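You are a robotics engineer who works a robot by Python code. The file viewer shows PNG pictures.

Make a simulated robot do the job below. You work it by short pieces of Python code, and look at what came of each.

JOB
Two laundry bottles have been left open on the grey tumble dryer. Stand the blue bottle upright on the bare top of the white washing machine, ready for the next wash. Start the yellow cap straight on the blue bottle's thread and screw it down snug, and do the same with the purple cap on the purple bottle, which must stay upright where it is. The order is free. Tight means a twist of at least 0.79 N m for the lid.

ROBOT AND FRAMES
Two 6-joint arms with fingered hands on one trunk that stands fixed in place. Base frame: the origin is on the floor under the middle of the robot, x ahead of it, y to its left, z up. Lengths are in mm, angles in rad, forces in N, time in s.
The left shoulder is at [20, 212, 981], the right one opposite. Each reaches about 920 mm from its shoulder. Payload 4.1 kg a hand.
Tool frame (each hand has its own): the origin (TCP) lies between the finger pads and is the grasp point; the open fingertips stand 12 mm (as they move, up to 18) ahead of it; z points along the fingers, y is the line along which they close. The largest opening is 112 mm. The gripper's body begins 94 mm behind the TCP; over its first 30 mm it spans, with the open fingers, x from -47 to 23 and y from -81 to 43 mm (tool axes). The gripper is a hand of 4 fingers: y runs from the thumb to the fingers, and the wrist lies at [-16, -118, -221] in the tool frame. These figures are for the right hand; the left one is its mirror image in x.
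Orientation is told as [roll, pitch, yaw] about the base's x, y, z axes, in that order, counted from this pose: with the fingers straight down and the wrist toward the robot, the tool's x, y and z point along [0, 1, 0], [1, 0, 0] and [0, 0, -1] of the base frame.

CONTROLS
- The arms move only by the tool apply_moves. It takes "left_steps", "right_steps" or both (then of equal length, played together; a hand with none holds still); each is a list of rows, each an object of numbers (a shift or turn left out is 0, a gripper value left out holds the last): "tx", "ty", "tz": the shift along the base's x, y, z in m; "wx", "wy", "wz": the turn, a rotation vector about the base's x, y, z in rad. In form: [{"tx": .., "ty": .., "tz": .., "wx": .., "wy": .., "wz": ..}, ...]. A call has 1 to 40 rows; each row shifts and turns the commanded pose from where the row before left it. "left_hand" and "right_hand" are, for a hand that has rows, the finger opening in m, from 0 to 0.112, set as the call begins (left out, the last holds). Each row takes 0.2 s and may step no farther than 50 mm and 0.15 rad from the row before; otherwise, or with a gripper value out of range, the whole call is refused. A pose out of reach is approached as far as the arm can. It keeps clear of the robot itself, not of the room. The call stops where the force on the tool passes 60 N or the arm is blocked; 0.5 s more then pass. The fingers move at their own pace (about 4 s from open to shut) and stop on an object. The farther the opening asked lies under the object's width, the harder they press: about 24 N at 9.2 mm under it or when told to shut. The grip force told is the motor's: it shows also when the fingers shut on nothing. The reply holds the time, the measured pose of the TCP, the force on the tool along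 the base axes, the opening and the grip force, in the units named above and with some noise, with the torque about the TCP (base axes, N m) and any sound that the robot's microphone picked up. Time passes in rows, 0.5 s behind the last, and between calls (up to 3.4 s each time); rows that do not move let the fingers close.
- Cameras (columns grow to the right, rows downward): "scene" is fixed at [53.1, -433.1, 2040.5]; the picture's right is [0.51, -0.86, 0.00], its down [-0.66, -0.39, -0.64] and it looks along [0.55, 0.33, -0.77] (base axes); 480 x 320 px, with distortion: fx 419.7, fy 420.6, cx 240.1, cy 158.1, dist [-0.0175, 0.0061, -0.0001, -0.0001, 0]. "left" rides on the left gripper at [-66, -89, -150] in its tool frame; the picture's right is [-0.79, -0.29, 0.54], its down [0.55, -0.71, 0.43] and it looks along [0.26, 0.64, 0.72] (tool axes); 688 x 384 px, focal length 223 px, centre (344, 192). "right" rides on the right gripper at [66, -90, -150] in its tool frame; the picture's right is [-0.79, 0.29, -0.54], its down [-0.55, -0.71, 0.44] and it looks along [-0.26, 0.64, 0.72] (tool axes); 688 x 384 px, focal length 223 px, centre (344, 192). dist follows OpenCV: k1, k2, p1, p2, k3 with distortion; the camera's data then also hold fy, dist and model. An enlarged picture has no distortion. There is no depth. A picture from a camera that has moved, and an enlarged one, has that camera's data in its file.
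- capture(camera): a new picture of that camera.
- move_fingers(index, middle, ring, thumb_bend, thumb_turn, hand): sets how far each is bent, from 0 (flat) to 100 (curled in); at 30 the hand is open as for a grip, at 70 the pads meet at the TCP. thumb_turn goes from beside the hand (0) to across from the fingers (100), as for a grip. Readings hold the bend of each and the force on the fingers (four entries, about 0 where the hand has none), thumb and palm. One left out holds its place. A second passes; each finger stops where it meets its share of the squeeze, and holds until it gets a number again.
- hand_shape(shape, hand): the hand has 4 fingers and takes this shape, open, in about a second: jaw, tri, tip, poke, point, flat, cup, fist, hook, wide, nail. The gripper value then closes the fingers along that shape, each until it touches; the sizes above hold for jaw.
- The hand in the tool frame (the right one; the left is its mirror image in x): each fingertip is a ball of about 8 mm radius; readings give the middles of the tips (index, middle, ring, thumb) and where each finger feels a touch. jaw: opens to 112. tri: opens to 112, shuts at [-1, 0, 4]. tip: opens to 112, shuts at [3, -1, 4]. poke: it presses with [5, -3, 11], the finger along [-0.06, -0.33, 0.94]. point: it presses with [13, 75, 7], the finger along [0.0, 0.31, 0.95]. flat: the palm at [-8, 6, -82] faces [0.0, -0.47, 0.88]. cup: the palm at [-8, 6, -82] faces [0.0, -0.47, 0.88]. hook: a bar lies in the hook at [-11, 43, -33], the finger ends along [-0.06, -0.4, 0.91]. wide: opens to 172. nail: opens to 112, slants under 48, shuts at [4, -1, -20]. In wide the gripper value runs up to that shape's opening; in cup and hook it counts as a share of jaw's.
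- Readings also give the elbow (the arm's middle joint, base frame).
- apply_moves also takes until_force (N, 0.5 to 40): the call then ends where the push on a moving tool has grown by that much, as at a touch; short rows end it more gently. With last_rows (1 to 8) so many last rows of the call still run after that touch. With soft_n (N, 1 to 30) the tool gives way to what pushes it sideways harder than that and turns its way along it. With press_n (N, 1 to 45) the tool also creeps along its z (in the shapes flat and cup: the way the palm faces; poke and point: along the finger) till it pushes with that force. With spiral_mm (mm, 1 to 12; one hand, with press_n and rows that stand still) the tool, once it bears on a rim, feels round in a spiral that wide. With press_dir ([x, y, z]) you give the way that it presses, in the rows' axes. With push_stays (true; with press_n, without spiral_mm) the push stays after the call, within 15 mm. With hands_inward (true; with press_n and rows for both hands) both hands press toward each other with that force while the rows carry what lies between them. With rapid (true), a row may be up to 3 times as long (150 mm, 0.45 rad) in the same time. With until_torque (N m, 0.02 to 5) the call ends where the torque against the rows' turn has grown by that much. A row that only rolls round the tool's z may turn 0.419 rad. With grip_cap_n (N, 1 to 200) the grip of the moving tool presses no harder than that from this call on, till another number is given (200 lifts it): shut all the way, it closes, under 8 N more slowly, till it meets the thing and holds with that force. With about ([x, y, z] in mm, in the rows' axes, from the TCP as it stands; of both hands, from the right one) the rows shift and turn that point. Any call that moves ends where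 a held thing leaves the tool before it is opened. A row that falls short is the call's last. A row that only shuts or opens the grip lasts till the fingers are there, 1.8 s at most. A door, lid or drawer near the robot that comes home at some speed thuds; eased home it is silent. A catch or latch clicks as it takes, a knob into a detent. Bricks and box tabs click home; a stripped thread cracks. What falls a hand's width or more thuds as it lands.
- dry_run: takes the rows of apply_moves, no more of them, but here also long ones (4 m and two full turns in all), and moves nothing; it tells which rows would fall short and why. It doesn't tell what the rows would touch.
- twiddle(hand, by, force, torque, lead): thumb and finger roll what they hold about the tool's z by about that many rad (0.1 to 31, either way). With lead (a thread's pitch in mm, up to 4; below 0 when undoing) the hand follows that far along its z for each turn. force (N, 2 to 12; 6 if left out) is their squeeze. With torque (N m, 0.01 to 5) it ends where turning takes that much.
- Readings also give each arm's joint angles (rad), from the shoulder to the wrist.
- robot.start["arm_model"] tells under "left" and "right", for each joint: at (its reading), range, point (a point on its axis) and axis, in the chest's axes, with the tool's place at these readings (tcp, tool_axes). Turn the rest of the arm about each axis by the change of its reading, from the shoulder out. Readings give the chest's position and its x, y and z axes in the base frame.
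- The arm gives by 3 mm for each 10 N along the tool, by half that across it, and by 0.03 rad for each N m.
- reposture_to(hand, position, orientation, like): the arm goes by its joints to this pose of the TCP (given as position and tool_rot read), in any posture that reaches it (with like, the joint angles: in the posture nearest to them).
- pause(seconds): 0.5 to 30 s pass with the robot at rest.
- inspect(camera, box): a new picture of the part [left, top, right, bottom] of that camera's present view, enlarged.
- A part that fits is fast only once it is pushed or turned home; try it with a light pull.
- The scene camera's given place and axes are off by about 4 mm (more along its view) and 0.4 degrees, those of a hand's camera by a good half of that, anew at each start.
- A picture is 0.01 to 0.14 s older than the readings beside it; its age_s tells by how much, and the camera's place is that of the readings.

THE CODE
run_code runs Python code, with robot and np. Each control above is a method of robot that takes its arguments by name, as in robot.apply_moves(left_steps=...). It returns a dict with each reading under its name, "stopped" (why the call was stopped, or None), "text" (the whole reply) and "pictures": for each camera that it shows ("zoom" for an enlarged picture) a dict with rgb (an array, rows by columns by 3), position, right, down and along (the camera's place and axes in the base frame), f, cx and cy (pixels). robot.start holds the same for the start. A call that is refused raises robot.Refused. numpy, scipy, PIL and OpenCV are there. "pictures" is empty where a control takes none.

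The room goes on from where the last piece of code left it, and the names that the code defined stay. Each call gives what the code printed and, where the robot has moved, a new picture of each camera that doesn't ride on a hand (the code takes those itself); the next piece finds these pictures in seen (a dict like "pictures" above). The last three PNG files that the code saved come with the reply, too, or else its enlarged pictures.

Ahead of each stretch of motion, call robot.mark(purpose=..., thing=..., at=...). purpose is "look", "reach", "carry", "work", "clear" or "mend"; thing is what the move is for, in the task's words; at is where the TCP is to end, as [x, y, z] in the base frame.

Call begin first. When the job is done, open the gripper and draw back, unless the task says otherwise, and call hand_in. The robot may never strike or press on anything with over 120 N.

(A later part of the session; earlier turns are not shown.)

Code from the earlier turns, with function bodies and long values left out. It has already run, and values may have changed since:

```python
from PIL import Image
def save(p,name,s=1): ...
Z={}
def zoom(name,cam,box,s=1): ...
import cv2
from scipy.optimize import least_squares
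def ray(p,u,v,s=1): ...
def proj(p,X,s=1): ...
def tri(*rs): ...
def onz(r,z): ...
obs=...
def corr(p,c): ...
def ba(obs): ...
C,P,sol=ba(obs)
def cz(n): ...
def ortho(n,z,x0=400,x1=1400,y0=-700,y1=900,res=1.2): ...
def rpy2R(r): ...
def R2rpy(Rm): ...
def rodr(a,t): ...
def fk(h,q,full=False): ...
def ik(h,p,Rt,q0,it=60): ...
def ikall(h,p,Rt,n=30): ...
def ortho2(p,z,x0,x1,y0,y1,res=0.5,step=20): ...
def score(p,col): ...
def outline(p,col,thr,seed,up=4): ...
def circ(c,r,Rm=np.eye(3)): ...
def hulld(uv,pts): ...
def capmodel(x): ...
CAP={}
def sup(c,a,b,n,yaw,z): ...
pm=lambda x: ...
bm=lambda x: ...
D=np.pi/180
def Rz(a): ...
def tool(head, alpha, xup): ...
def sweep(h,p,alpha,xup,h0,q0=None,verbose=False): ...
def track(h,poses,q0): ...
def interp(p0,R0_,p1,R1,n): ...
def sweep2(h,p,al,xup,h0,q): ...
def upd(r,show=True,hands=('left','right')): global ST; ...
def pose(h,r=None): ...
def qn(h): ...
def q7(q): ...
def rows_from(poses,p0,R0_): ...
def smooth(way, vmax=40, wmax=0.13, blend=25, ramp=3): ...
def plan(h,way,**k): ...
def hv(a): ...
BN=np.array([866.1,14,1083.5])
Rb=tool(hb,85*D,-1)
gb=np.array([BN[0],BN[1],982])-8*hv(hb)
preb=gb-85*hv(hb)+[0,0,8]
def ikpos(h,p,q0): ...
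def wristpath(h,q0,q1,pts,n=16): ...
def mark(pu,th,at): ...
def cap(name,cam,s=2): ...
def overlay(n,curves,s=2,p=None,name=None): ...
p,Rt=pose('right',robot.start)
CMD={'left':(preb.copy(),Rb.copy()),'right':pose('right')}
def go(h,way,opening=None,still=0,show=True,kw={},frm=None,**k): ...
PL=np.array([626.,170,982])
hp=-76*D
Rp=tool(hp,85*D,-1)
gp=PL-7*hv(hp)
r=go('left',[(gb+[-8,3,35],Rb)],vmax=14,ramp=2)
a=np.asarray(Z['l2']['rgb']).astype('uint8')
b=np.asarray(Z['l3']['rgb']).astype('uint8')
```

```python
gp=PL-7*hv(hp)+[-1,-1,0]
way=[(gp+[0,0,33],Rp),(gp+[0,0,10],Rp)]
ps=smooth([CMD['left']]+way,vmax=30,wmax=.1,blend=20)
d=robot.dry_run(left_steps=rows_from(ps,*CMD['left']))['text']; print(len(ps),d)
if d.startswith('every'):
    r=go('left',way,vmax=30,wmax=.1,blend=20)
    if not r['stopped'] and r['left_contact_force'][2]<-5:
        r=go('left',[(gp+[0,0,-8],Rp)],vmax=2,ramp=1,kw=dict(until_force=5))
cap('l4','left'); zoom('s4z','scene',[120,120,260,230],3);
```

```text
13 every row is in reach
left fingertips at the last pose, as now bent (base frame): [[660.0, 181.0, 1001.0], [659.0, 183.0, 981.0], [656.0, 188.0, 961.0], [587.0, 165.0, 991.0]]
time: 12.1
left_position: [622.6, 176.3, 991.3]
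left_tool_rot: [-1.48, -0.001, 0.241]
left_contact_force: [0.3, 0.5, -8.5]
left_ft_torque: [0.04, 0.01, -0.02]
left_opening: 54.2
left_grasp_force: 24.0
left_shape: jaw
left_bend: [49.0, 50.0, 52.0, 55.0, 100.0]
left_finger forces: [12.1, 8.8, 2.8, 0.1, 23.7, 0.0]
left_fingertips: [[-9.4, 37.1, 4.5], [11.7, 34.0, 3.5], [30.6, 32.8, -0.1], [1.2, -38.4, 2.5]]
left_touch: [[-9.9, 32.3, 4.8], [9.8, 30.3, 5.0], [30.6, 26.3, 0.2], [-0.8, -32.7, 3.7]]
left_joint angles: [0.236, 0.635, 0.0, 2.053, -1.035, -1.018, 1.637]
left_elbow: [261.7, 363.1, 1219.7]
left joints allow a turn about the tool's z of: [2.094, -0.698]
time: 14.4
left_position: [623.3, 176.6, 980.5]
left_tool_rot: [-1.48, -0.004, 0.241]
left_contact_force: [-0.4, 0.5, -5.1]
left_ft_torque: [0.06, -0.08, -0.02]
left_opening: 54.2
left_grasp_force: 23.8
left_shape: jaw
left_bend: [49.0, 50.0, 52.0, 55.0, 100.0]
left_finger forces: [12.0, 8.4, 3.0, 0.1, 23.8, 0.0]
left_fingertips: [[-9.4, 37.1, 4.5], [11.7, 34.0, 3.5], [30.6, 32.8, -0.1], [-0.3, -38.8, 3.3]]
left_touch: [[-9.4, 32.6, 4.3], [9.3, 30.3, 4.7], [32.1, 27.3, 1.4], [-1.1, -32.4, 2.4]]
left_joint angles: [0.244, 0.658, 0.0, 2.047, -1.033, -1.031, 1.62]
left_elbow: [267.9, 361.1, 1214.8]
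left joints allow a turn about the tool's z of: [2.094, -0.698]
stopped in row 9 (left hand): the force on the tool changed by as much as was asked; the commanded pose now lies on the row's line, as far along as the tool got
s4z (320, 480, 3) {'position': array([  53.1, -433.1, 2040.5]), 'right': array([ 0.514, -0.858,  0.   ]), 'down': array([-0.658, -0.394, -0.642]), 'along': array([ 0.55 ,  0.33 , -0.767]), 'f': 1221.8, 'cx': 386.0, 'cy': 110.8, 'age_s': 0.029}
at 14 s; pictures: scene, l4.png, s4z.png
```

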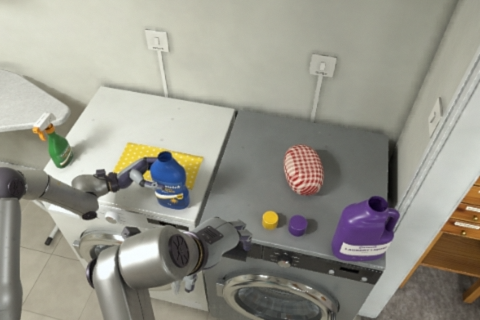

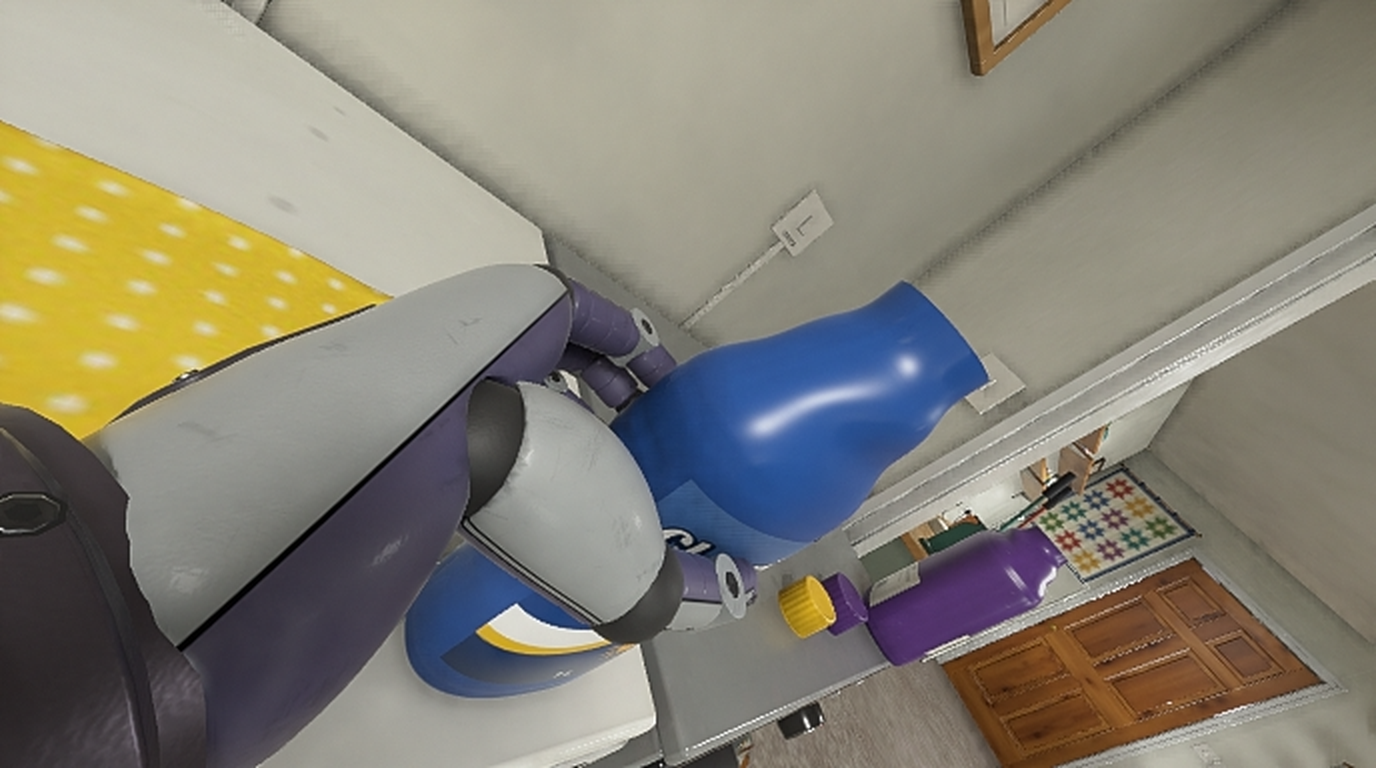

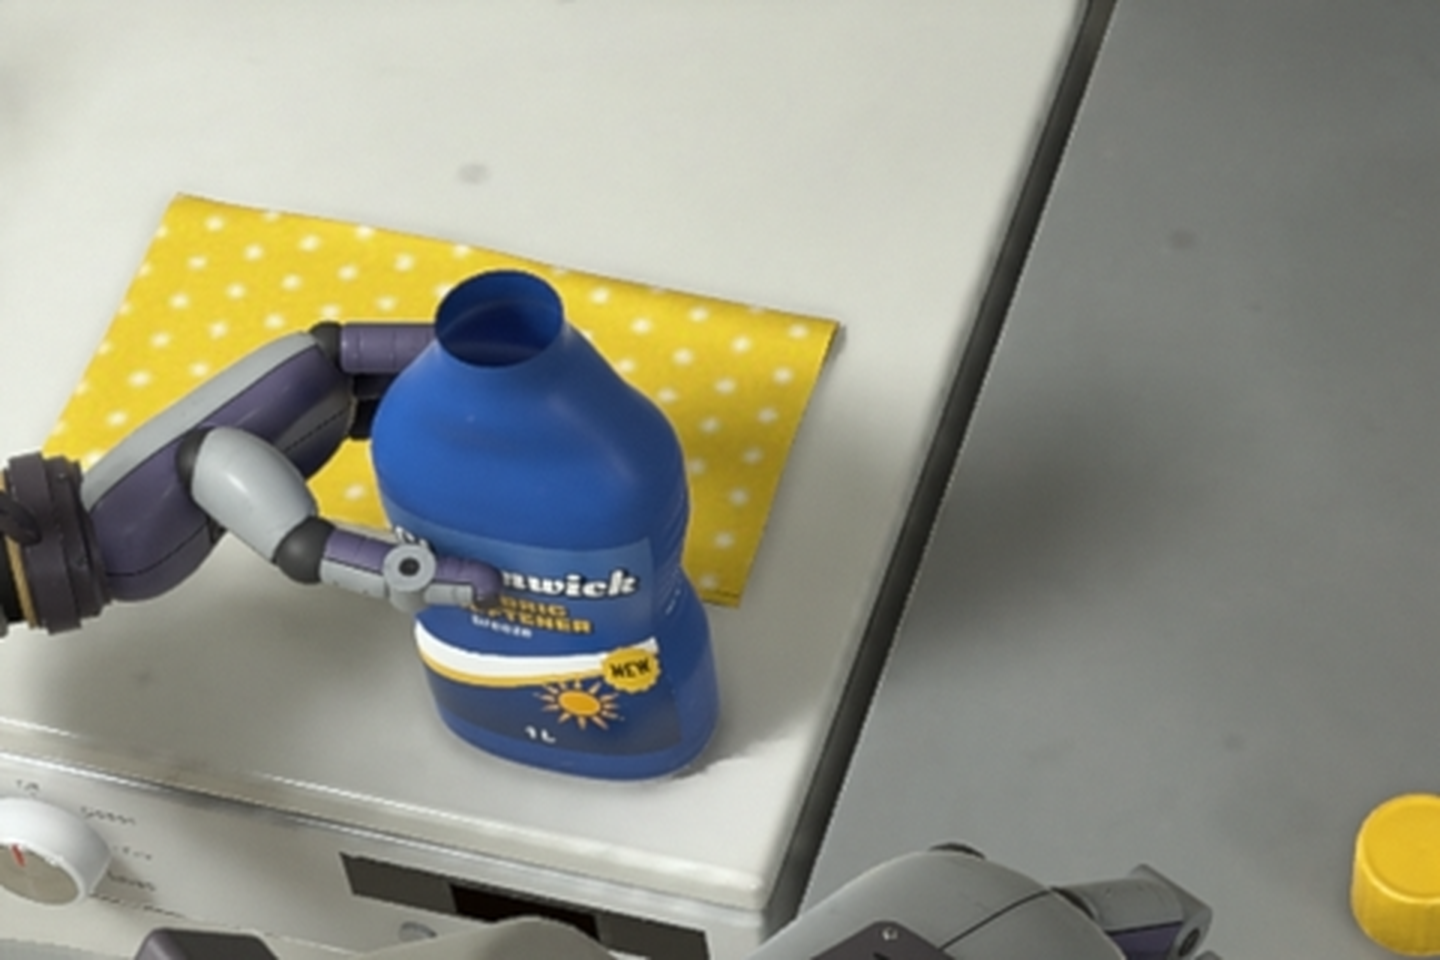

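```python
p,Rt=CMD['left']
r=go('left',[(p+[0,0,-1.3],Rt)],still=2,vmax=2,ramp=1)
zoom('s5b','scene',[135,135,195,180],1)
zoom('r5','right',[40,0,240,140],1)
zoom('l5b','left',[380,120,520,240],2)
zoom('l5c','left',[375,270,450,335],2)
zoom('l5p','left',[480,245,560,310],2);
```

```text
time: 15.3
left_position: [623.4, 176.7, 980.3]
left_tool_rot: [-1.48, -0.006, 0.241]
left_contact_force: [-1.1, -0.7, -2.2]
left_mean force: [-0.5, 0.32, -3.08]
left_ft_torque: [0.05, -0.11, 0.0]
left_opening: 54.2
left_grasp_force: 23.7
left_shape: jaw
left_bend: [49.0, 50.0, 52.0, 55.0, 100.0]
left_finger forces: [12.0, 8.2, 2.8, 0.0, 23.5, 0.0]
left_fingertips: [[-9.4, 37.1, 4.5], [11.7, 34.0, 3.5], [30.6, 32.8, -0.1], [-1.1, -39.1, 3.5]]
left_touch: [[-10.7, 31.7, 4.7], [10.1, 30.3, 5.0], [30.7, 27.0, 1.0], [-0.8, -32.9, 3.9]]
left_joint angles: [0.244, 0.66, 0.0, 2.047, -1.033, -1.033, 1.618]
left_elbow: [270.1, 363.6, 1215.1]
left joints allow a turn about the tool's z of: [2.094, -0.698]
s5b (320, 480, 3) {'position': array([  53.1, -433.1, 2040.5]), 'right': array([ 0.514, -0.858,  0.   ]), 'down': array([-0.658, -0.394, -0.642]), 'along': array([ 0.55 ,  0.33 , -0.767]), 'f': 2987.9, 'cx': 774.9, 'cy': 164.0, 'age_s': 0.027}
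r5 (384, 688, 3) {'position': array([ 253.4, -128.6, 1455.9]), 'right': array([ 0.187, -0.822,  0.539]), 'down': array([-0.772, -0.462, -0.436]), 'along': array([ 0.607, -0.335, -0.721]), 'f': 611.4, 'cx': 903.5, 'cy': 526.6, 'age_s': 0.055}
l5b (384, 688, 3) {'position': array([ 501.5,  294.8, 1059.4]), 'right': array([-0.138, -0.658,  0.74 ]), 'down': array([-0.594, -0.543, -0.593]), 'along': array([ 0.792, -0.521, -0.317]), 'f': 713.3, 'cx': 4.8, 'cy': 230.4, 'age_s': 0.024}
l5c (384, 688, 3) {'position': array([ 501.5,  294.8, 1059.4]), 'right': array([-0.138, -0.658,  0.74 ]), 'down': array([-0.594, -0.543, -0.593]), 'along': array([ 0.792, -0.521, -0.317]), 'f': 1316.9, 'cx': -60.7, 'cy': -460.8, 'age_s': 0.024}
l5p (384, 688, 3) {'position': array([ 501.5,  294.8, 1059.4]), 'right': array([-0.138, -0.658,  0.74 ]), 'down': array([-0.594, -0.543, -0.593]), 'along': array([ 0.792, -0.521, -0.317]), 'f': 1316.9, 'cx': -695.8, 'cy': -313.1, 'age_s': 0.024}
at 15 s; pictures: scene, l5b.png, l5c.png, l5p.png
```

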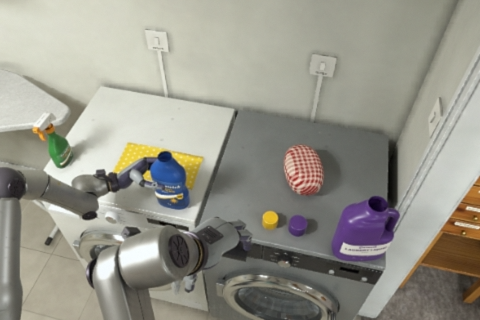

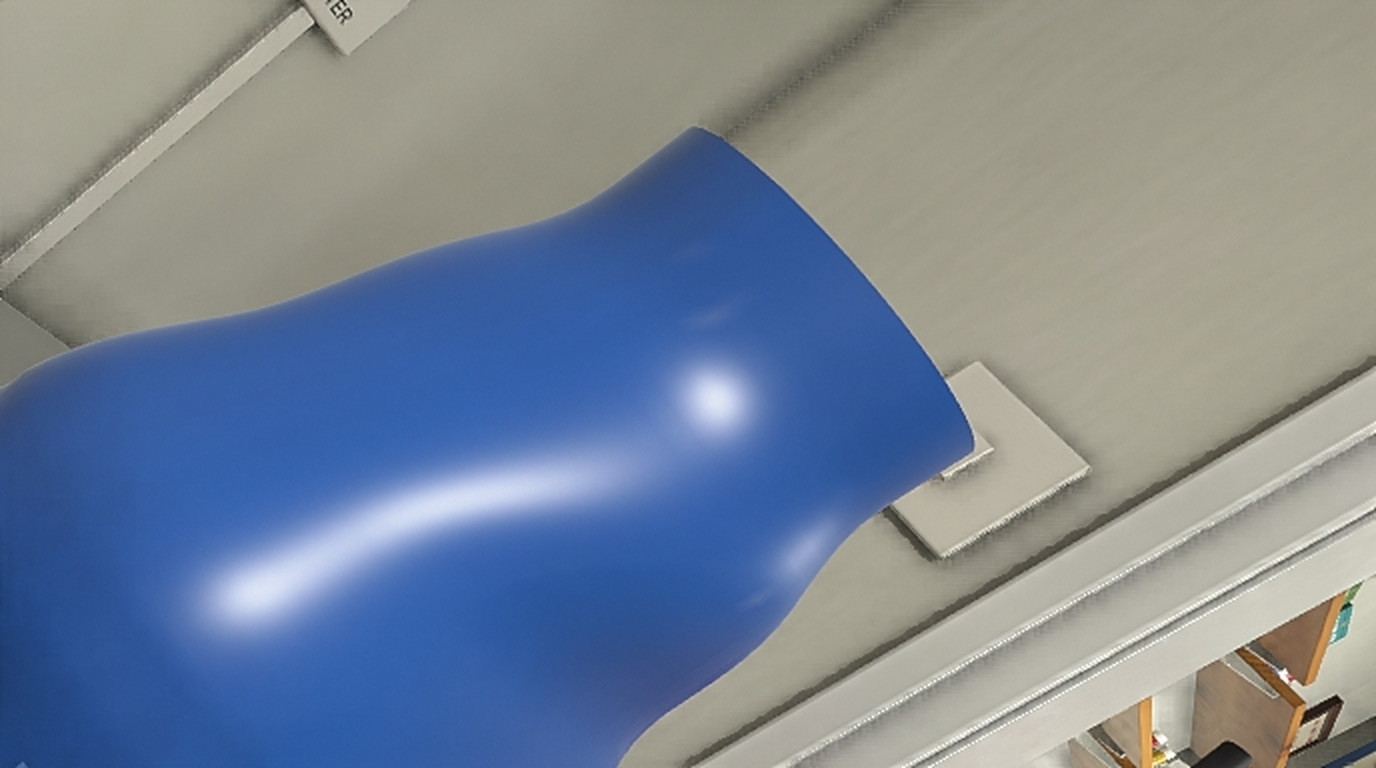

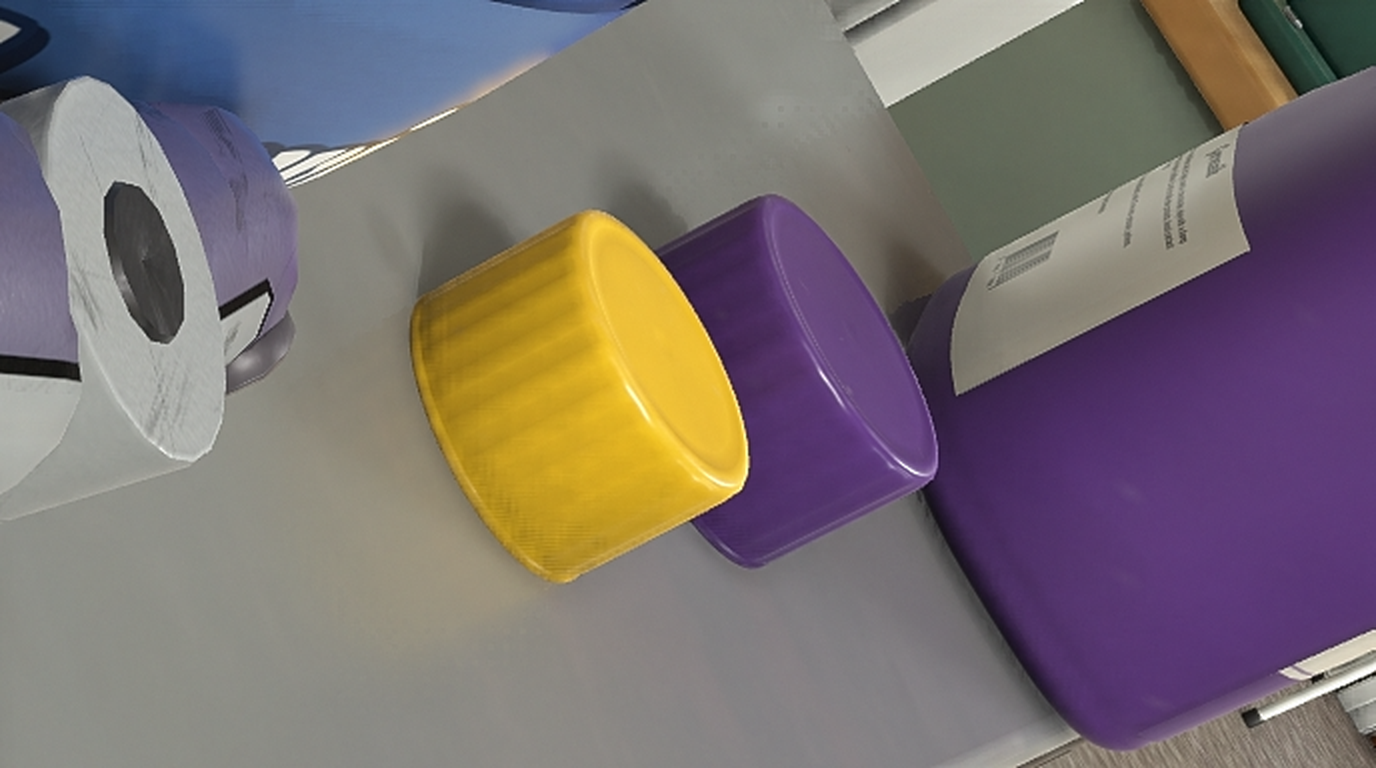

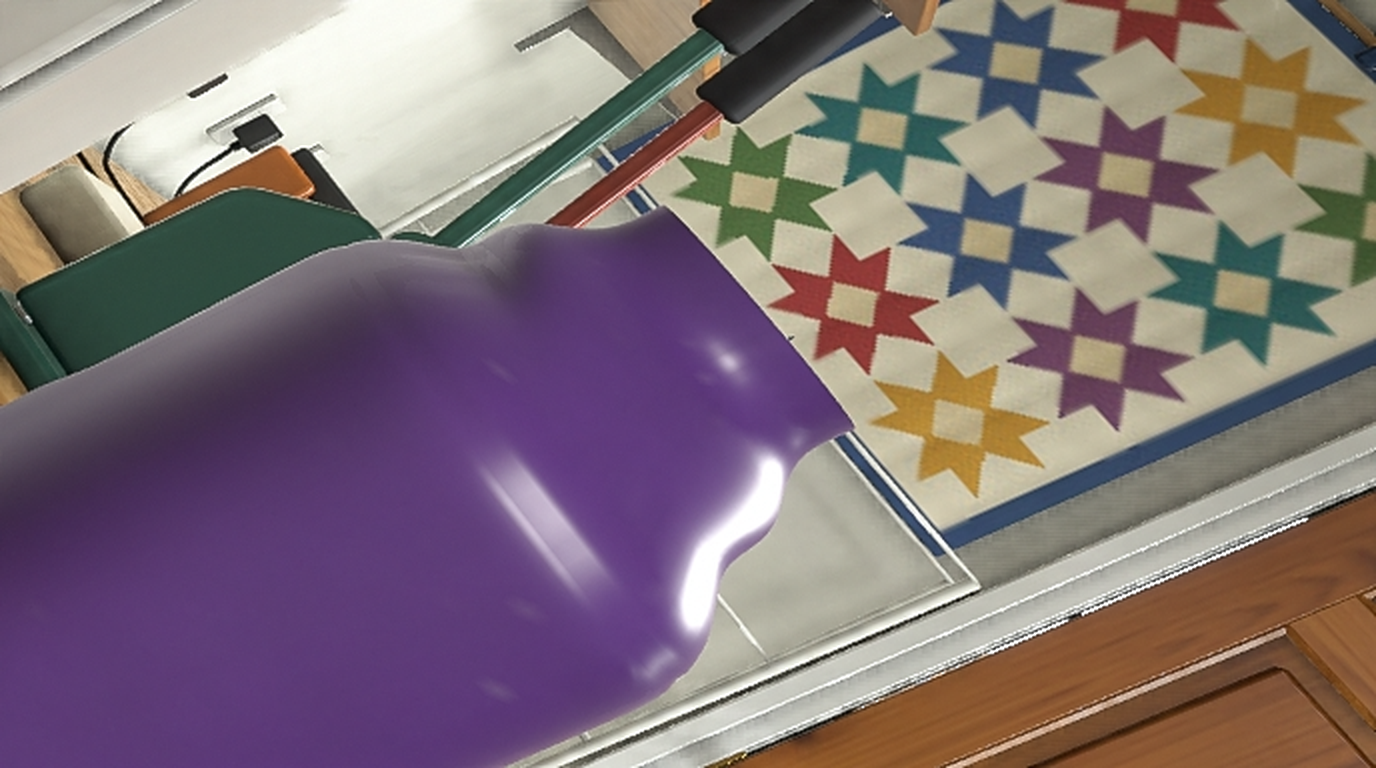

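```python
def mid(n,a,b,s):
    o,d1=ray(n,*a,s);_,d2=ray(n,*b,s); u,v=proj(n,o+(d1+d2)*100)[0]; return (n,u,v,1)
obs['bneck'].append(mid('l1z',(714,149),(920,392),2))
obs['blabel'].append(('l1z',277,622,2))
obs['pneck']=[('s_pneck',675,509,3),mid('l5p',(664,206),(854,428),2)]
obs['ycap'].append(('l5c',666,350,2)); obs['pcap'].append(('l5c',853,339,2))
obs['bneck2']=[mid('l5b',(692,127),(972,448),2)]
for k in ('cloth1','cloth2','cloth3'): obs.pop(k,None)
save(Z['s5b'],'a.png',3); save(Z['r5'],'b.png',2)
a=np.asarray(Z['l2z']['rgb']).astype('uint8');b=np.asarray(Z['l5b']['rgb']).astype('uint8')
Image.fromarray(cv2.resize(cv2.addWeighted(a,.5,b,.5,0),None,fx=2,fy=2)).save('d.png')
```

```text
at 15 s; pictures: a.png, b.png, d.png
```

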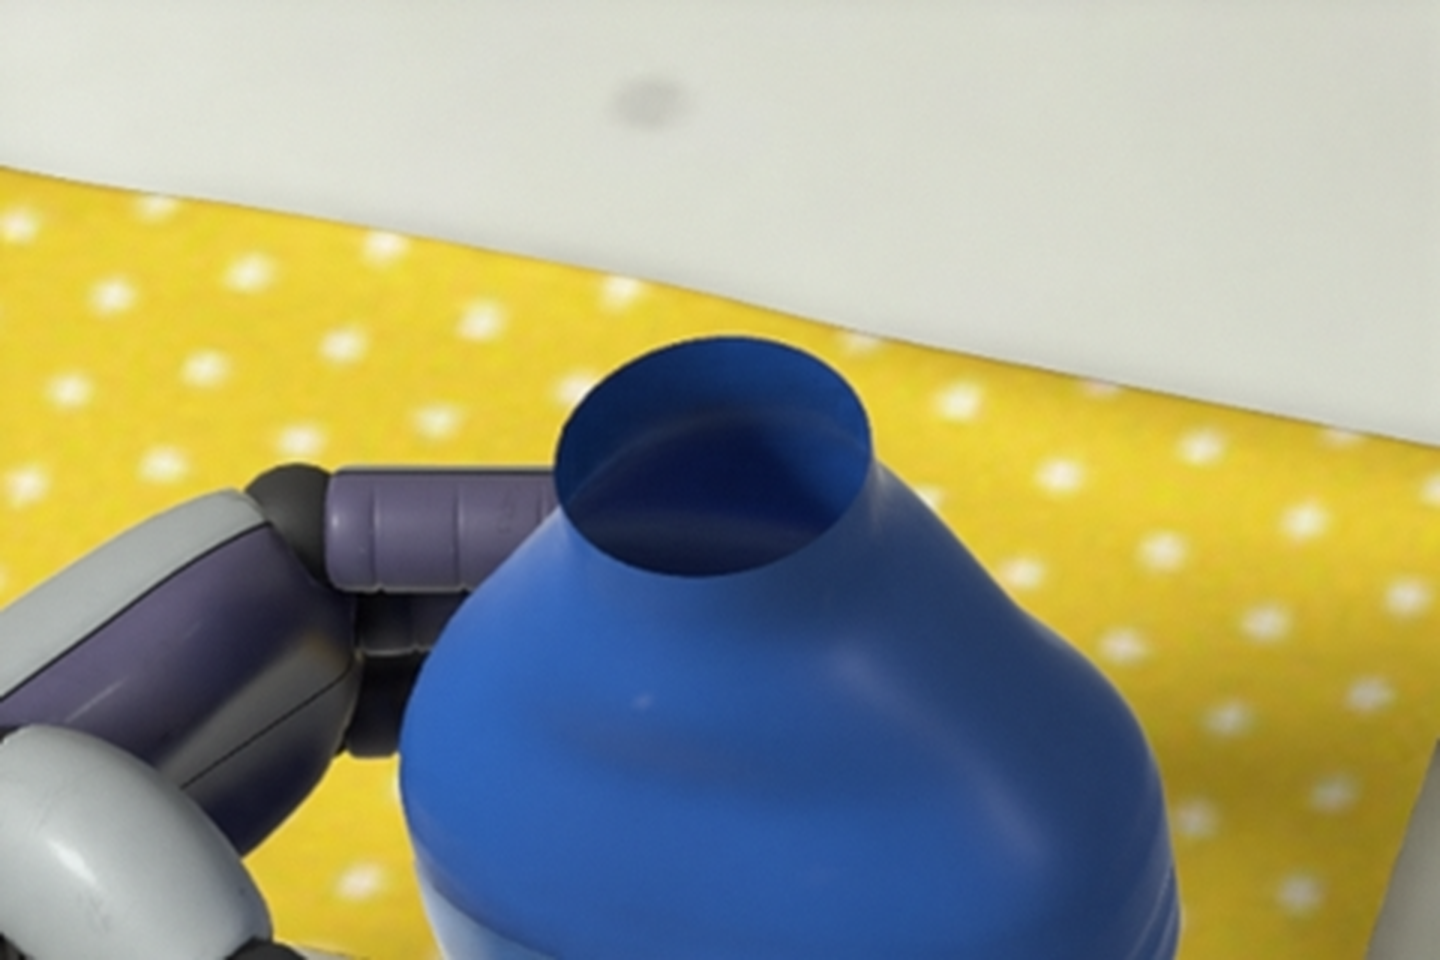

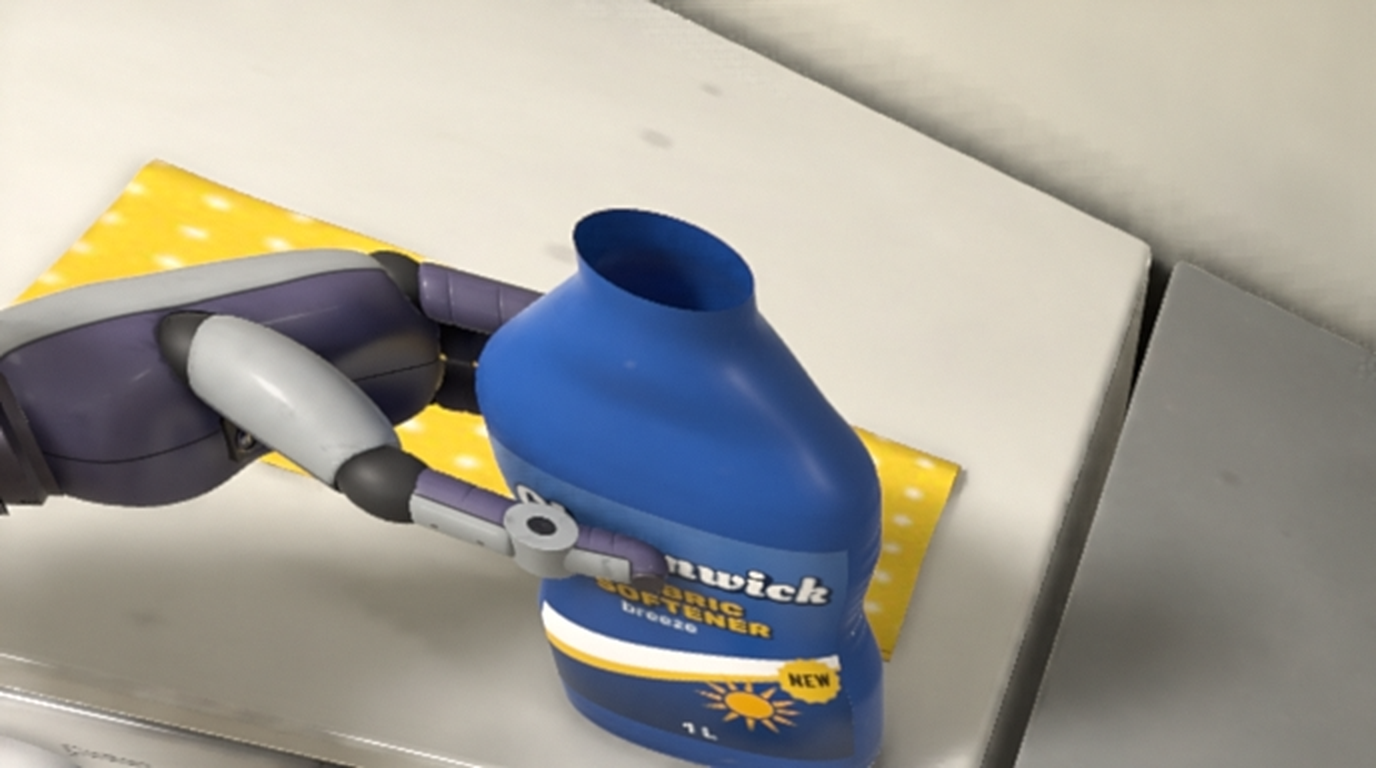

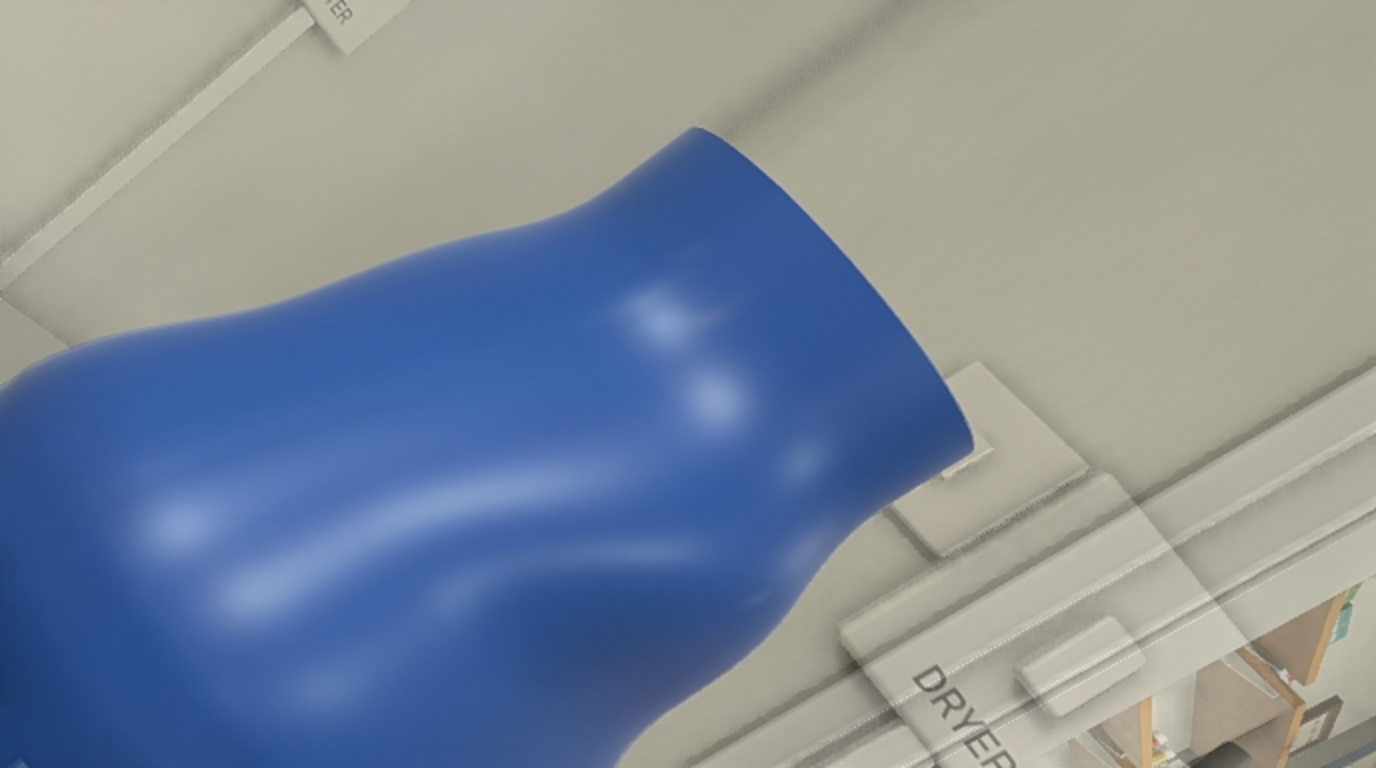

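```python
obs['bneck2']+= [('s5b',714,456,3),('r5',663.5,259.5,2)]
C,P,sol=ba(obs)
print(sol.x[:18]); print(np.round(sol.fun[18:],1))
for k,v in P.items(): print(k,v)
O={n:outline(Z[n],'y',0.2,proj(cz(n),P['ycap'])[0]) for n in ('s_caps','l_caps','r_caps','l5c')}
s=least_squares(lambda x:np.concatenate([hulld(proj(cz(n),capmodel(x)),O[n]) for n in O]),CAP['y'],loss='soft_l1'); print(s.x,np.std(s.fun)); CAP['y']=s.x
O={n:outline(Z[n],'p',0.08,proj(cz(n),P['pcap'])[0]) for n in ('s_caps','l_caps','r_caps')}
s=least_squares(lambda x:np.concatenate([hulld(proj(cz(n),capmodel(x)),O[n]) for n in O]),CAP['p'],loss='soft_l1'); print(s.x,np.std(s.fun)); CAP['p']=s.x
yc=np.r_[CAP['y'][:2],CAP['y'][2]+27]; bn=P['bneck2']+[0,0,27]
for al in (30,35,40,45,50):
    for hd in (20,45,70):
        ps=smooth([pose('right'),(yc+[0,0,60],tool(hd*D,al*D,1)),(yc,tool(hd*D,al*D,1))],vmax=20,wmax=.05)
        t=track('right',ps,qn('right')); ok=max(e for a,e in t)<1e-3
        t2=track('right',smooth([ps[-1],(bn,tool(70*D,al*D,1))],vmax=20,wmax=.05),t[-1][0])
        print(al,hd,ok,t[-1][0].round(2),max(e for a,e in t2)<1e-3,t2[-1][0].round(2))
    print('   ',sweep2('right',bn,al,1,70,t2[-1][0]))
```

```text
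[-0.198 -0.291 -0.161 -0.941  0.523 -0.409 -0.449 -0.419  2.196  0.084 -0.894 -0.081  0.24  -0.344 -2.187  0.415 -0.896  0.799]
[-0.   0.2  0.1 -0.3 -0.1 -0.2 -0.1 -0.  -0.2  0.7 -0.3 -0.2  0.2 -0.4 -0.   0.1  0.   0.4 -0.1  0.1  0.1 -0.2  0.1 -0.1  0.  -0.3  0.7 -0.1 -0.3
 -0.1  0.4  0.5 -0.7 -0.1 -0.3 -0.2  0.2 -0.5  0.3  0.1 -0.3  0.  -0.2 -0.3 -0.6 -0.3  0.3  2.8  0.2 -0.2  1.   0.5  0.2 -0.7  0.  -0.1  0.  -0.3
 -0.3 -0.4 -0.3  0.6  0.  -0.2 -0.   0.3 -0.   0.1 -0.4 -0.2  0.3  0.1]
bneck [ 867.784   15.31  1084.438]
ycap [ 718.086 -151.883  882.946]
pcap [ 744.332 -237.876  886.853]
dcorner [1124.869  208.441  844.659]
wcorner [1117.424  228.351  846.094]
plabel [ 712.223 -390.589  895.206]
pcorner [ 763.421 -529.014  843.486]
blabel [ 813.113   14.342 1001.782]
blabel2 [814.44   14.45  871.141]
pneck [ 779.019 -432.219 1099.497]
bneck2 [ 625.193  168.211 1084.483]
[ 718.865 -151.935  847.339  883.087   24.607   23.753] 1.5823029829911084
[ 745.482 -237.906  845.943  886.729   27.89    27.675] 0.6167068754666067
30 20 True [-0.26  0.91  1.61 -1.61  0.88  2.84] True [-0.79  0.86  1.09 -0.84  0.84  1.64]
30 45 True [-0.1   0.81  1.72 -2.    0.5   2.76] True [-0.79  0.86  1.09 -0.84  0.84  1.64]
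30 70 True [ 0.07  0.81  1.58 -2.41  0.05  2.71] True [-0.79  0.86  1.09 -0.84  0.84  1.64]
    [(38, array([-0.89,  1.15,  0.59, -0.98,  1.39,  2.01]), np.float64(2.8)), (104, array([-0.66,  0.97,  0.62, -0.11,  0.97,  0.53]), np.float64(2.1))]
35 20 False [-0.23  0.89  1.69 -1.78  0.86  3.  ] False [-0.76  0.8   1.24 -0.92  0.7   1.78]
35 45 False [-0.05  0.8   1.75 -2.26  0.48  3.  ] False [-0.76  0.8   1.24 -0.92  0.7   1.78]
35 70 False [ 0.12  0.83  1.42 -2.86 -0.11  3.  ] False [-0.76  0.8   1.24 -0.92  0.7   1.78]
    [(30, array([-0.91,  1.14,  0.66, -1.05,  1.41,  2.24]), np.float64(2.7)), (108, array([-0.61,  0.99,  0.56,  0.05,  1.  ,  0.41]), np.float64(2.5))]
40 20 False [-0.2   0.88  1.76 -1.94  0.85  3.  ] False [-0.74  0.75  1.37 -1.05  0.56  1.96]
40 45 False [ 0.    0.8   1.77 -2.5   0.46  3.  ] False [-0.74  0.75  1.37 -1.05  0.56  1.96]
40 70 False [-0.07  0.83  1.47  0.03  0.01  0.47] False [-0.74  0.75  1.37 -1.05  0.56  1.96]
    [(22, array([-0.92,  1.19,  0.63, -1.11,  1.48,  2.4 ]), np.float64(3.4)), (108, array([-0.58,  0.96,  0.63,  0.16,  0.94,  0.38]), np.float64(3.2))]
45 20 False [-0.17  0.87  1.81 -2.1   0.87  3.  ] False [-0.7   0.71  1.49 -1.26  0.44  2.21]
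45 45 False [ 0.04  0.8   1.77 -2.69  0.46  3.  ] False [-0.7   0.71  1.49 -1.26  0.44  2.21]
45 70 False [-0.03  0.82  1.62 -0.5  -0.19  1.02] False [-0.7   0.71  1.49 -1.26  0.44  2.21]
    [(16, array([-0.93,  1.22,  0.63, -1.17,  1.51,  2.56]), np.float64(3.8)), (110, array([-0.55,  0.97,  0.6 ,  0.29,  0.95,  0.3 ]), np.float64(4.5))]
50 20 False [-0.14  0.87  1.85 -2.23  0.9   3.  ] False [-0.64  0.68  1.59 -1.59  0.33  2.56]
50 45 False [ 0.07  0.8   1.76 -2.85  0.48  3.  ] False [-0.64  0.68  1.59 -1.59  0.33  2.56]
50 70 True [ 0.06  0.86  1.29  1.17  0.24 -0.62] False [-0.55  0.73  1.18  2.47 -0.43 -1.6 ]
    [(22, array([-0.85,  1.09,  0.55,  1.94, -1.39, -0.81]), np.float64(2.7)), (78, array([-0.48,  0.73,  1.23,  2.85, -0.33, -2.07]), np.float64(3.8))]
at 15 s; pictures: none, as the robot has not moved
```

```python
pc=np.r_[CAP['p'][:2],847+31]
for nm,pt,als,hds in (('y',yc,(30,40),(50,60,70,80,90,100)),('p',pc,(50,55),(-20,0,20,30,40,50,60,70,80))):
    for al in als:
        for hd in hds:
            print(nm,al,hd,[q.round(2).tolist() for q in ikall('right',pt,tool(hd*D,al*D,1),24)])
```

```text
y 30 50 [[-0.07, 0.84, 1.27, 2.01, -0.41, -1.42], [-0.06, 0.8, 1.71, -2.08, 0.42, 2.74]]
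y 30 60 [[0.01, 0.83, 1.3, 2.35, -0.26, -1.91], [0.0, 0.8, 1.67, -2.23, 0.25, 2.71]]
y 30 70 [[0.07, 0.81, 1.58, -2.41, 0.05, 2.71]]
y 30 80 [[-0.09, 0.86, 1.34, -0.11, 0.22, 0.4], [0.09, 0.83, 1.53, -2.16, -0.11, 2.33]]
y 30 90 [[-0.04, 0.91, 1.11, 0.25, 0.47, -0.08], [0.14, 0.89, 1.35, -2.45, -0.35, 2.47]]
y 30 100 [[-0.01, 0.99, 0.89, 0.35, 0.72, -0.29], [0.17, 0.96, 1.14, -2.54, -0.59, 2.44]]
y 40 50 [[-0.06, 0.82, 1.37, 1.64, -0.25, -0.94], [0.04, 0.8, 1.73, -2.65, 0.37, -2.97]]
y 40 60 [[0.09, 0.82, 1.42, 2.52, -0.01, -2.02]]
y 40 70 []
y 40 80 [[0.07, 0.84, 1.59, -1.38, -0.22, 1.66], [-0.01, 0.88, 1.22, 0.53, 0.33, -0.16]]
y 40 90 [[0.03, 0.94, 1.03, 0.56, 0.58, -0.3], [0.17, 0.9, 1.41, -2.04, -0.43, 2.15]]
y 40 100 [[0.06, 1.05, 0.78, 0.55, 0.85, -0.36], [0.21, 1.0, 1.13, -2.33, -0.69, 2.33]]
p 50 -20 [[-0.23, 1.21, 0.72, 1.72, -1.35, -0.29], [-0.25, 1.15, 1.27, -1.53, 1.31, -2.94]]
p 50 0 [[-0.14, 0.96, 1.63, -1.91, 1.05, -2.83], [-0.18, 1.0, 1.15, 1.54, -0.99, -0.21]]
p 50 20 [[-0.09, 0.88, 1.35, 1.29, -0.65, -0.18], [0.03, 0.85, 1.76, -2.37, 0.78, -2.77]]
p 50 30 [[-0.04, 0.84, 1.4, 1.15, -0.47, -0.17], [0.11, 0.82, 1.74, -2.63, 0.61, -2.71]]
p 50 40 [[0.01, 0.83, 1.4, 0.98, -0.28, -0.13]]
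p 50 50 [[0.03, 0.83, 1.43, 0.45, -0.16, 0.29], [0.21, 0.83, 1.34, 2.18, 0.1, -1.53]]
p 50 60 [[0.1, 0.83, 1.55, -0.52, -0.24, 1.11], [0.13, 0.85, 1.22, 0.99, 0.18, -0.4]]
p 50 70 [[0.21, 0.86, 1.52, -1.27, -0.35, 1.68], [0.17, 0.91, 1.08, 0.85, 0.41, -0.35]]
p 50 80 [[0.3, 0.94, 1.32, -1.85, -0.53, 2.11], [0.2, 0.99, 0.87, 0.76, 0.66, -0.33]]
p 55 -20 [[-0.24, 1.2, 0.8, 1.64, -1.33, -0.15], [-0.24, 1.15, 1.34, -1.62, 1.33, -2.8]]
p 55 0 [[-0.19, 1.01, 1.21, 1.42, -1.0, -0.03], [-0.12, 0.97, 1.68, -2.03, 1.09, -2.68]]
p 55 20 [[-0.1, 0.89, 1.43, 1.09, -0.68, 0.07], [0.06, 0.86, 1.78, -2.51, 0.83, -2.61]]
p 55 30 [[-0.05, 0.85, 1.48, 0.88, -0.52, 0.16], [0.15, 0.83, 1.75, -2.79, 0.66, -2.53]]
p 55 40 [[-0.0, 0.83, 1.51, 0.55, -0.39, 0.36]]
p 55 50 [[0.25, 0.84, 1.39, 2.31, 0.23, -1.64], [0.05, 0.83, 1.56, 0.03, -0.33, 0.76]]
p 55 60 [[0.13, 0.84, 1.59, -0.61, -0.36, 1.23], [0.2, 0.87, 1.21, 1.34, 0.27, -0.71]]
p 55 70 [[0.23, 0.88, 1.52, -1.23, -0.44, 1.67], [0.21, 0.92, 1.06, 1.04, 0.47, -0.49]]
p 55 80 [[0.32, 0.96, 1.32, -1.76, -0.6, 2.07], [0.23, 1.01, 0.84, 0.87, 0.72, -0.39]]
at 15 s; pictures: none, as the robot has not moved
```

```python
mark('reach','yellow cap',[718,-153,872])
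upd(robot.hand_shape(shape='tri',hand='right'),hands=['right'])
cap('r6','right'); zoom('s6','scene',[170,200,280,300],3);
```

```text
time: 16.2
right_position: [333.8, -205.0, 1307.7]
right_tool_rot: [0.001, 0.001, -0.122]
right_contact_force: [-1.3, 0.5, -0.2]
right_ft_torque: [0.0, -0.01, 0.01]
right_opening: 111.4
right_grasp_force: 0.0
right_shape: tri
right_bend: [30.0, 30.0, 90.0, 30.0, 97.0]
right_finger forces: [0.1, 0.1, 0.0, 0.0, 0.0, 0.0]
right_fingertips: [[11.7, 62.3, 3.5], [-11.3, 64.4, 3.1], [-26.9, -18.9, -38.8], [0.4, -64.4, 1.7]]
right_joint angles: [-0.944, -0.061, 0.0, 1.412, -0.757, 1.658, 0.826]
right_elbow: [27.9, -327.4, 1334.8]
s6 (320, 480, 3) {'position': array([  53.1, -433.1, 2040.5]), 'right': array([ 0.514, -0.858,  0.   ]), 'down': array([-0.658, -0.394, -0.642]), 'along': array([ 0.55 ,  0.33 , -0.767]), 'f': 1341.5, 'cx': 288.4, 'cy': -133.9, 'age_s': 0.025}
at 16 s; pictures: scene, r6.png, s6.png
```

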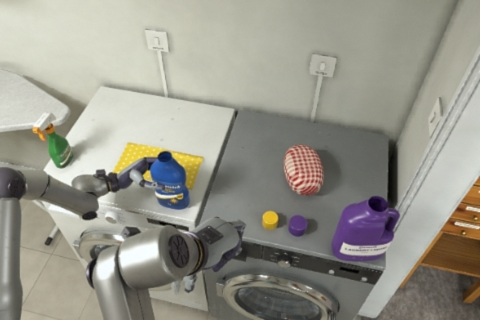

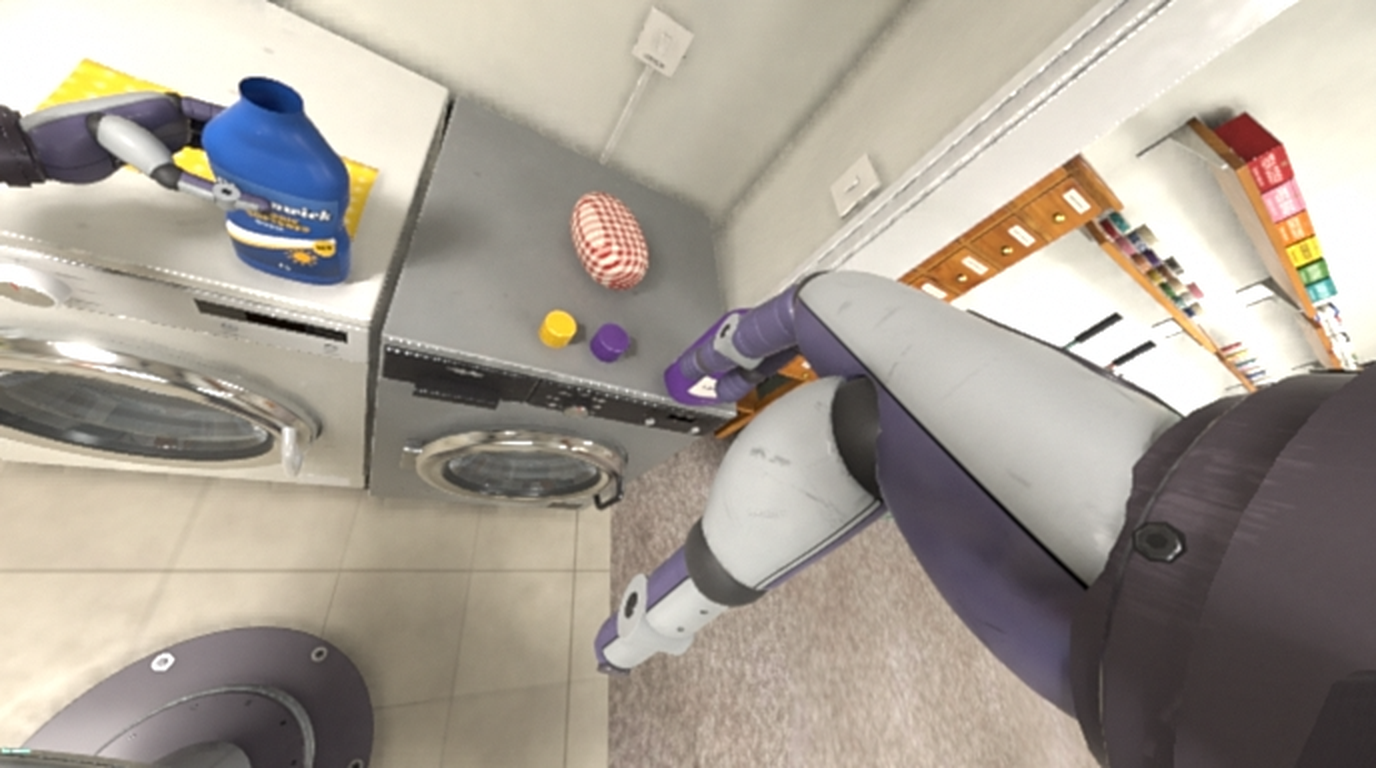

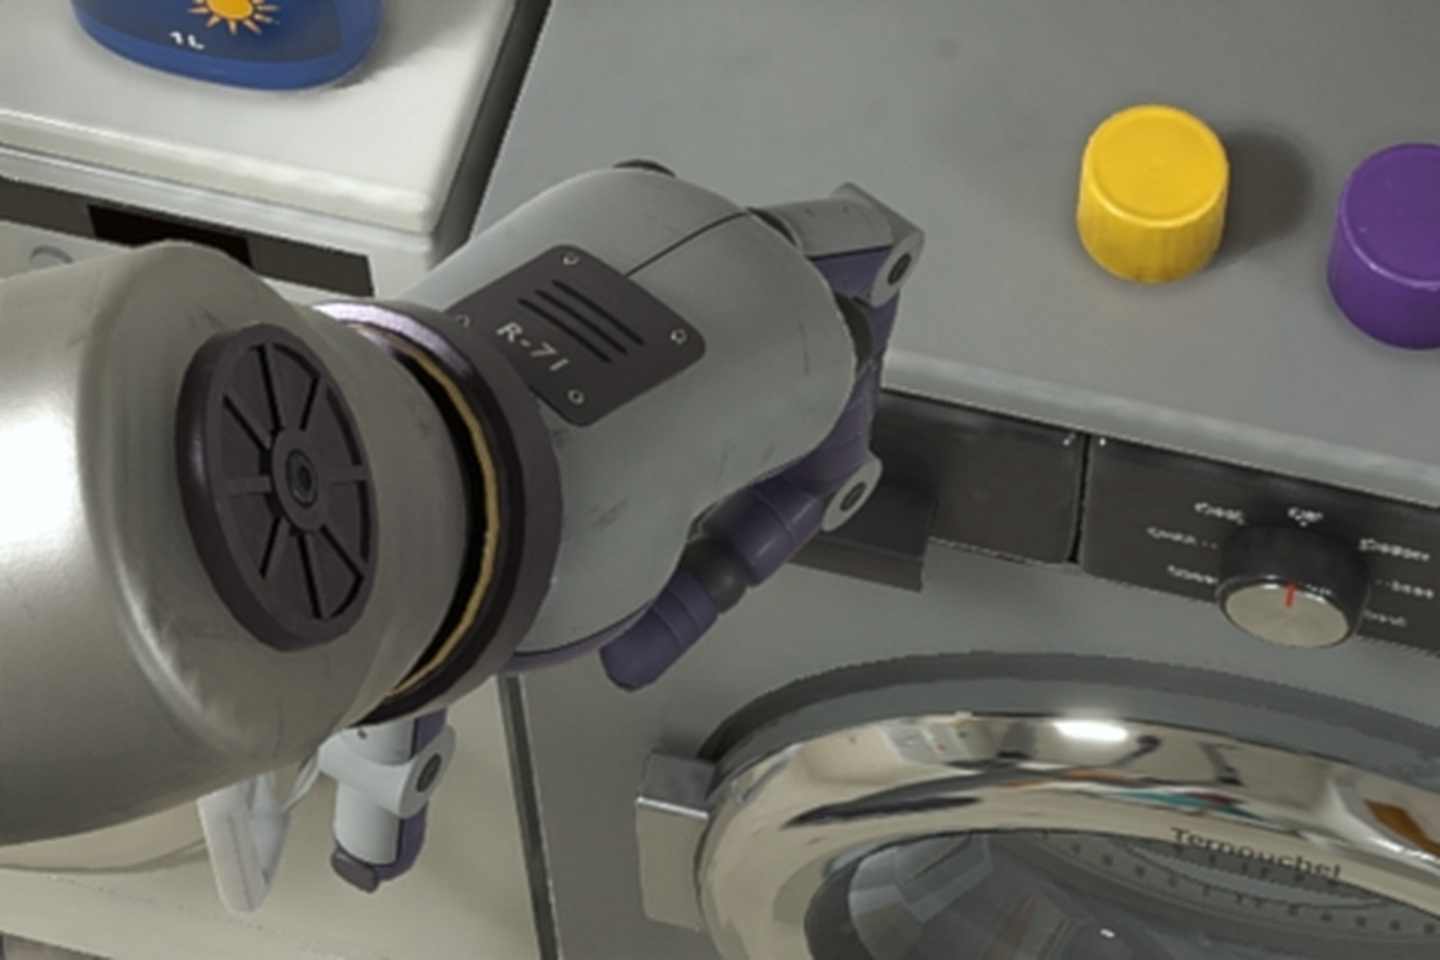

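```python
G=np.array([-0.5,0,4.0])
def gp_(c,hd,al):
    Rt=tool(hd*D,al*D,1); return (np.array(c,float)-Rt@G,Rt)
yc=np.array([718.0,-152.3,869.5])
way=[gp_(yc+[-15,0,110],50,30),gp_(yc+[0,0,42],50,30)]
ps=smooth([CMD['right']]+way,vmax=46,blend=45)
d=robot.dry_run(right_steps=rows_from(ps,*CMD['right']))['text']; print(len(ps),d)
t=track('right',ps,qn('right')); print(np.array([a for a,e in t]).round(2))
if d.startswith('every'):
    go('right',way,opening=72,vmax=46,blend=45)
    cap('r7','right'); zoom('l7','left',[360,230,480,345],2)
```

```text
15 every row is in reach
right fingertips at the last pose, as now bent (base frame): [[774.0, -185.0, 917.0], [762.0, -201.0, 905.0], [675.0, -175.0, 934.0], [669.0, -112.0, 912.0]]
[[-0.92 -0.06  1.44 -0.75  1.62  0.84]
 [-0.86 -0.06  1.5  -0.75  1.53  0.88]
 [-0.78 -0.05  1.59 -0.75  1.38  0.95]
 [-0.69 -0.02  1.67 -0.76  1.23  1.04]
 [-0.61  0.03  1.73 -0.79  1.08  1.13]
 [-0.53  0.09  1.78 -0.84  0.95  1.24]
 [-0.47  0.15  1.81 -0.91  0.83  1.37]
 [-0.41  0.23  1.83 -1.    0.72  1.52]
 [-0.35  0.32  1.83 -1.11  0.63  1.68]
 [-0.29  0.41  1.81 -1.25  0.55  1.87]
 [-0.25  0.51  1.77 -1.39  0.5   2.05]
 [-0.2   0.6   1.73 -1.53  0.47  2.23]
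 [-0.15  0.68  1.71 -1.7   0.44  2.4 ]
 [-0.12  0.72  1.71 -1.82  0.42  2.51]
 [-0.11  0.74  1.71 -1.87  0.42  2.56]]
time: 19.7
right_position: [716.4, -152.6, 914.1]
right_tool_rot: [0.518, -0.006, -0.696]
right_contact_force: [-0.6, -0.5, -0.2]
right_ft_torque: [-0.02, 0.01, 0.0]
right_opening: 72.9
right_grasp_force: 0.1
right_shape: tri
right_bend: [44.0, 45.0, 94.0, 44.0, 99.0]
right_finger forces: [0.0, 0.0, 0.1, 0.0, 0.0, 0.0]
right_fingertips: [[9.5, 43.4, 3.3], [-10.0, 42.7, 4.6], [-26.6, -21.0, -45.8], [-0.3, -44.2, 4.0]]
right_joint angles: [-0.113, 0.737, 0.0, 1.71, -1.873, 0.426, 2.555]
right_elbow: [295.1, -269.5, 1226.7]
right joints allow a turn about the tool's z of: [1.047, -0.175]
l7 (384, 688, 3) {'position': array([ 501.3,  293.3, 1059.6]), 'right': array([-0.136, -0.658,  0.741]), 'down': array([-0.595, -0.543, -0.592]), 'along': array([ 0.792, -0.521, -0.318]), 'f': 744.3, 'cx': 90.2, 'cy': -126.9, 'age_s': 0.047}
at 20 s; pictures: scene, r7.png, l7.png
```

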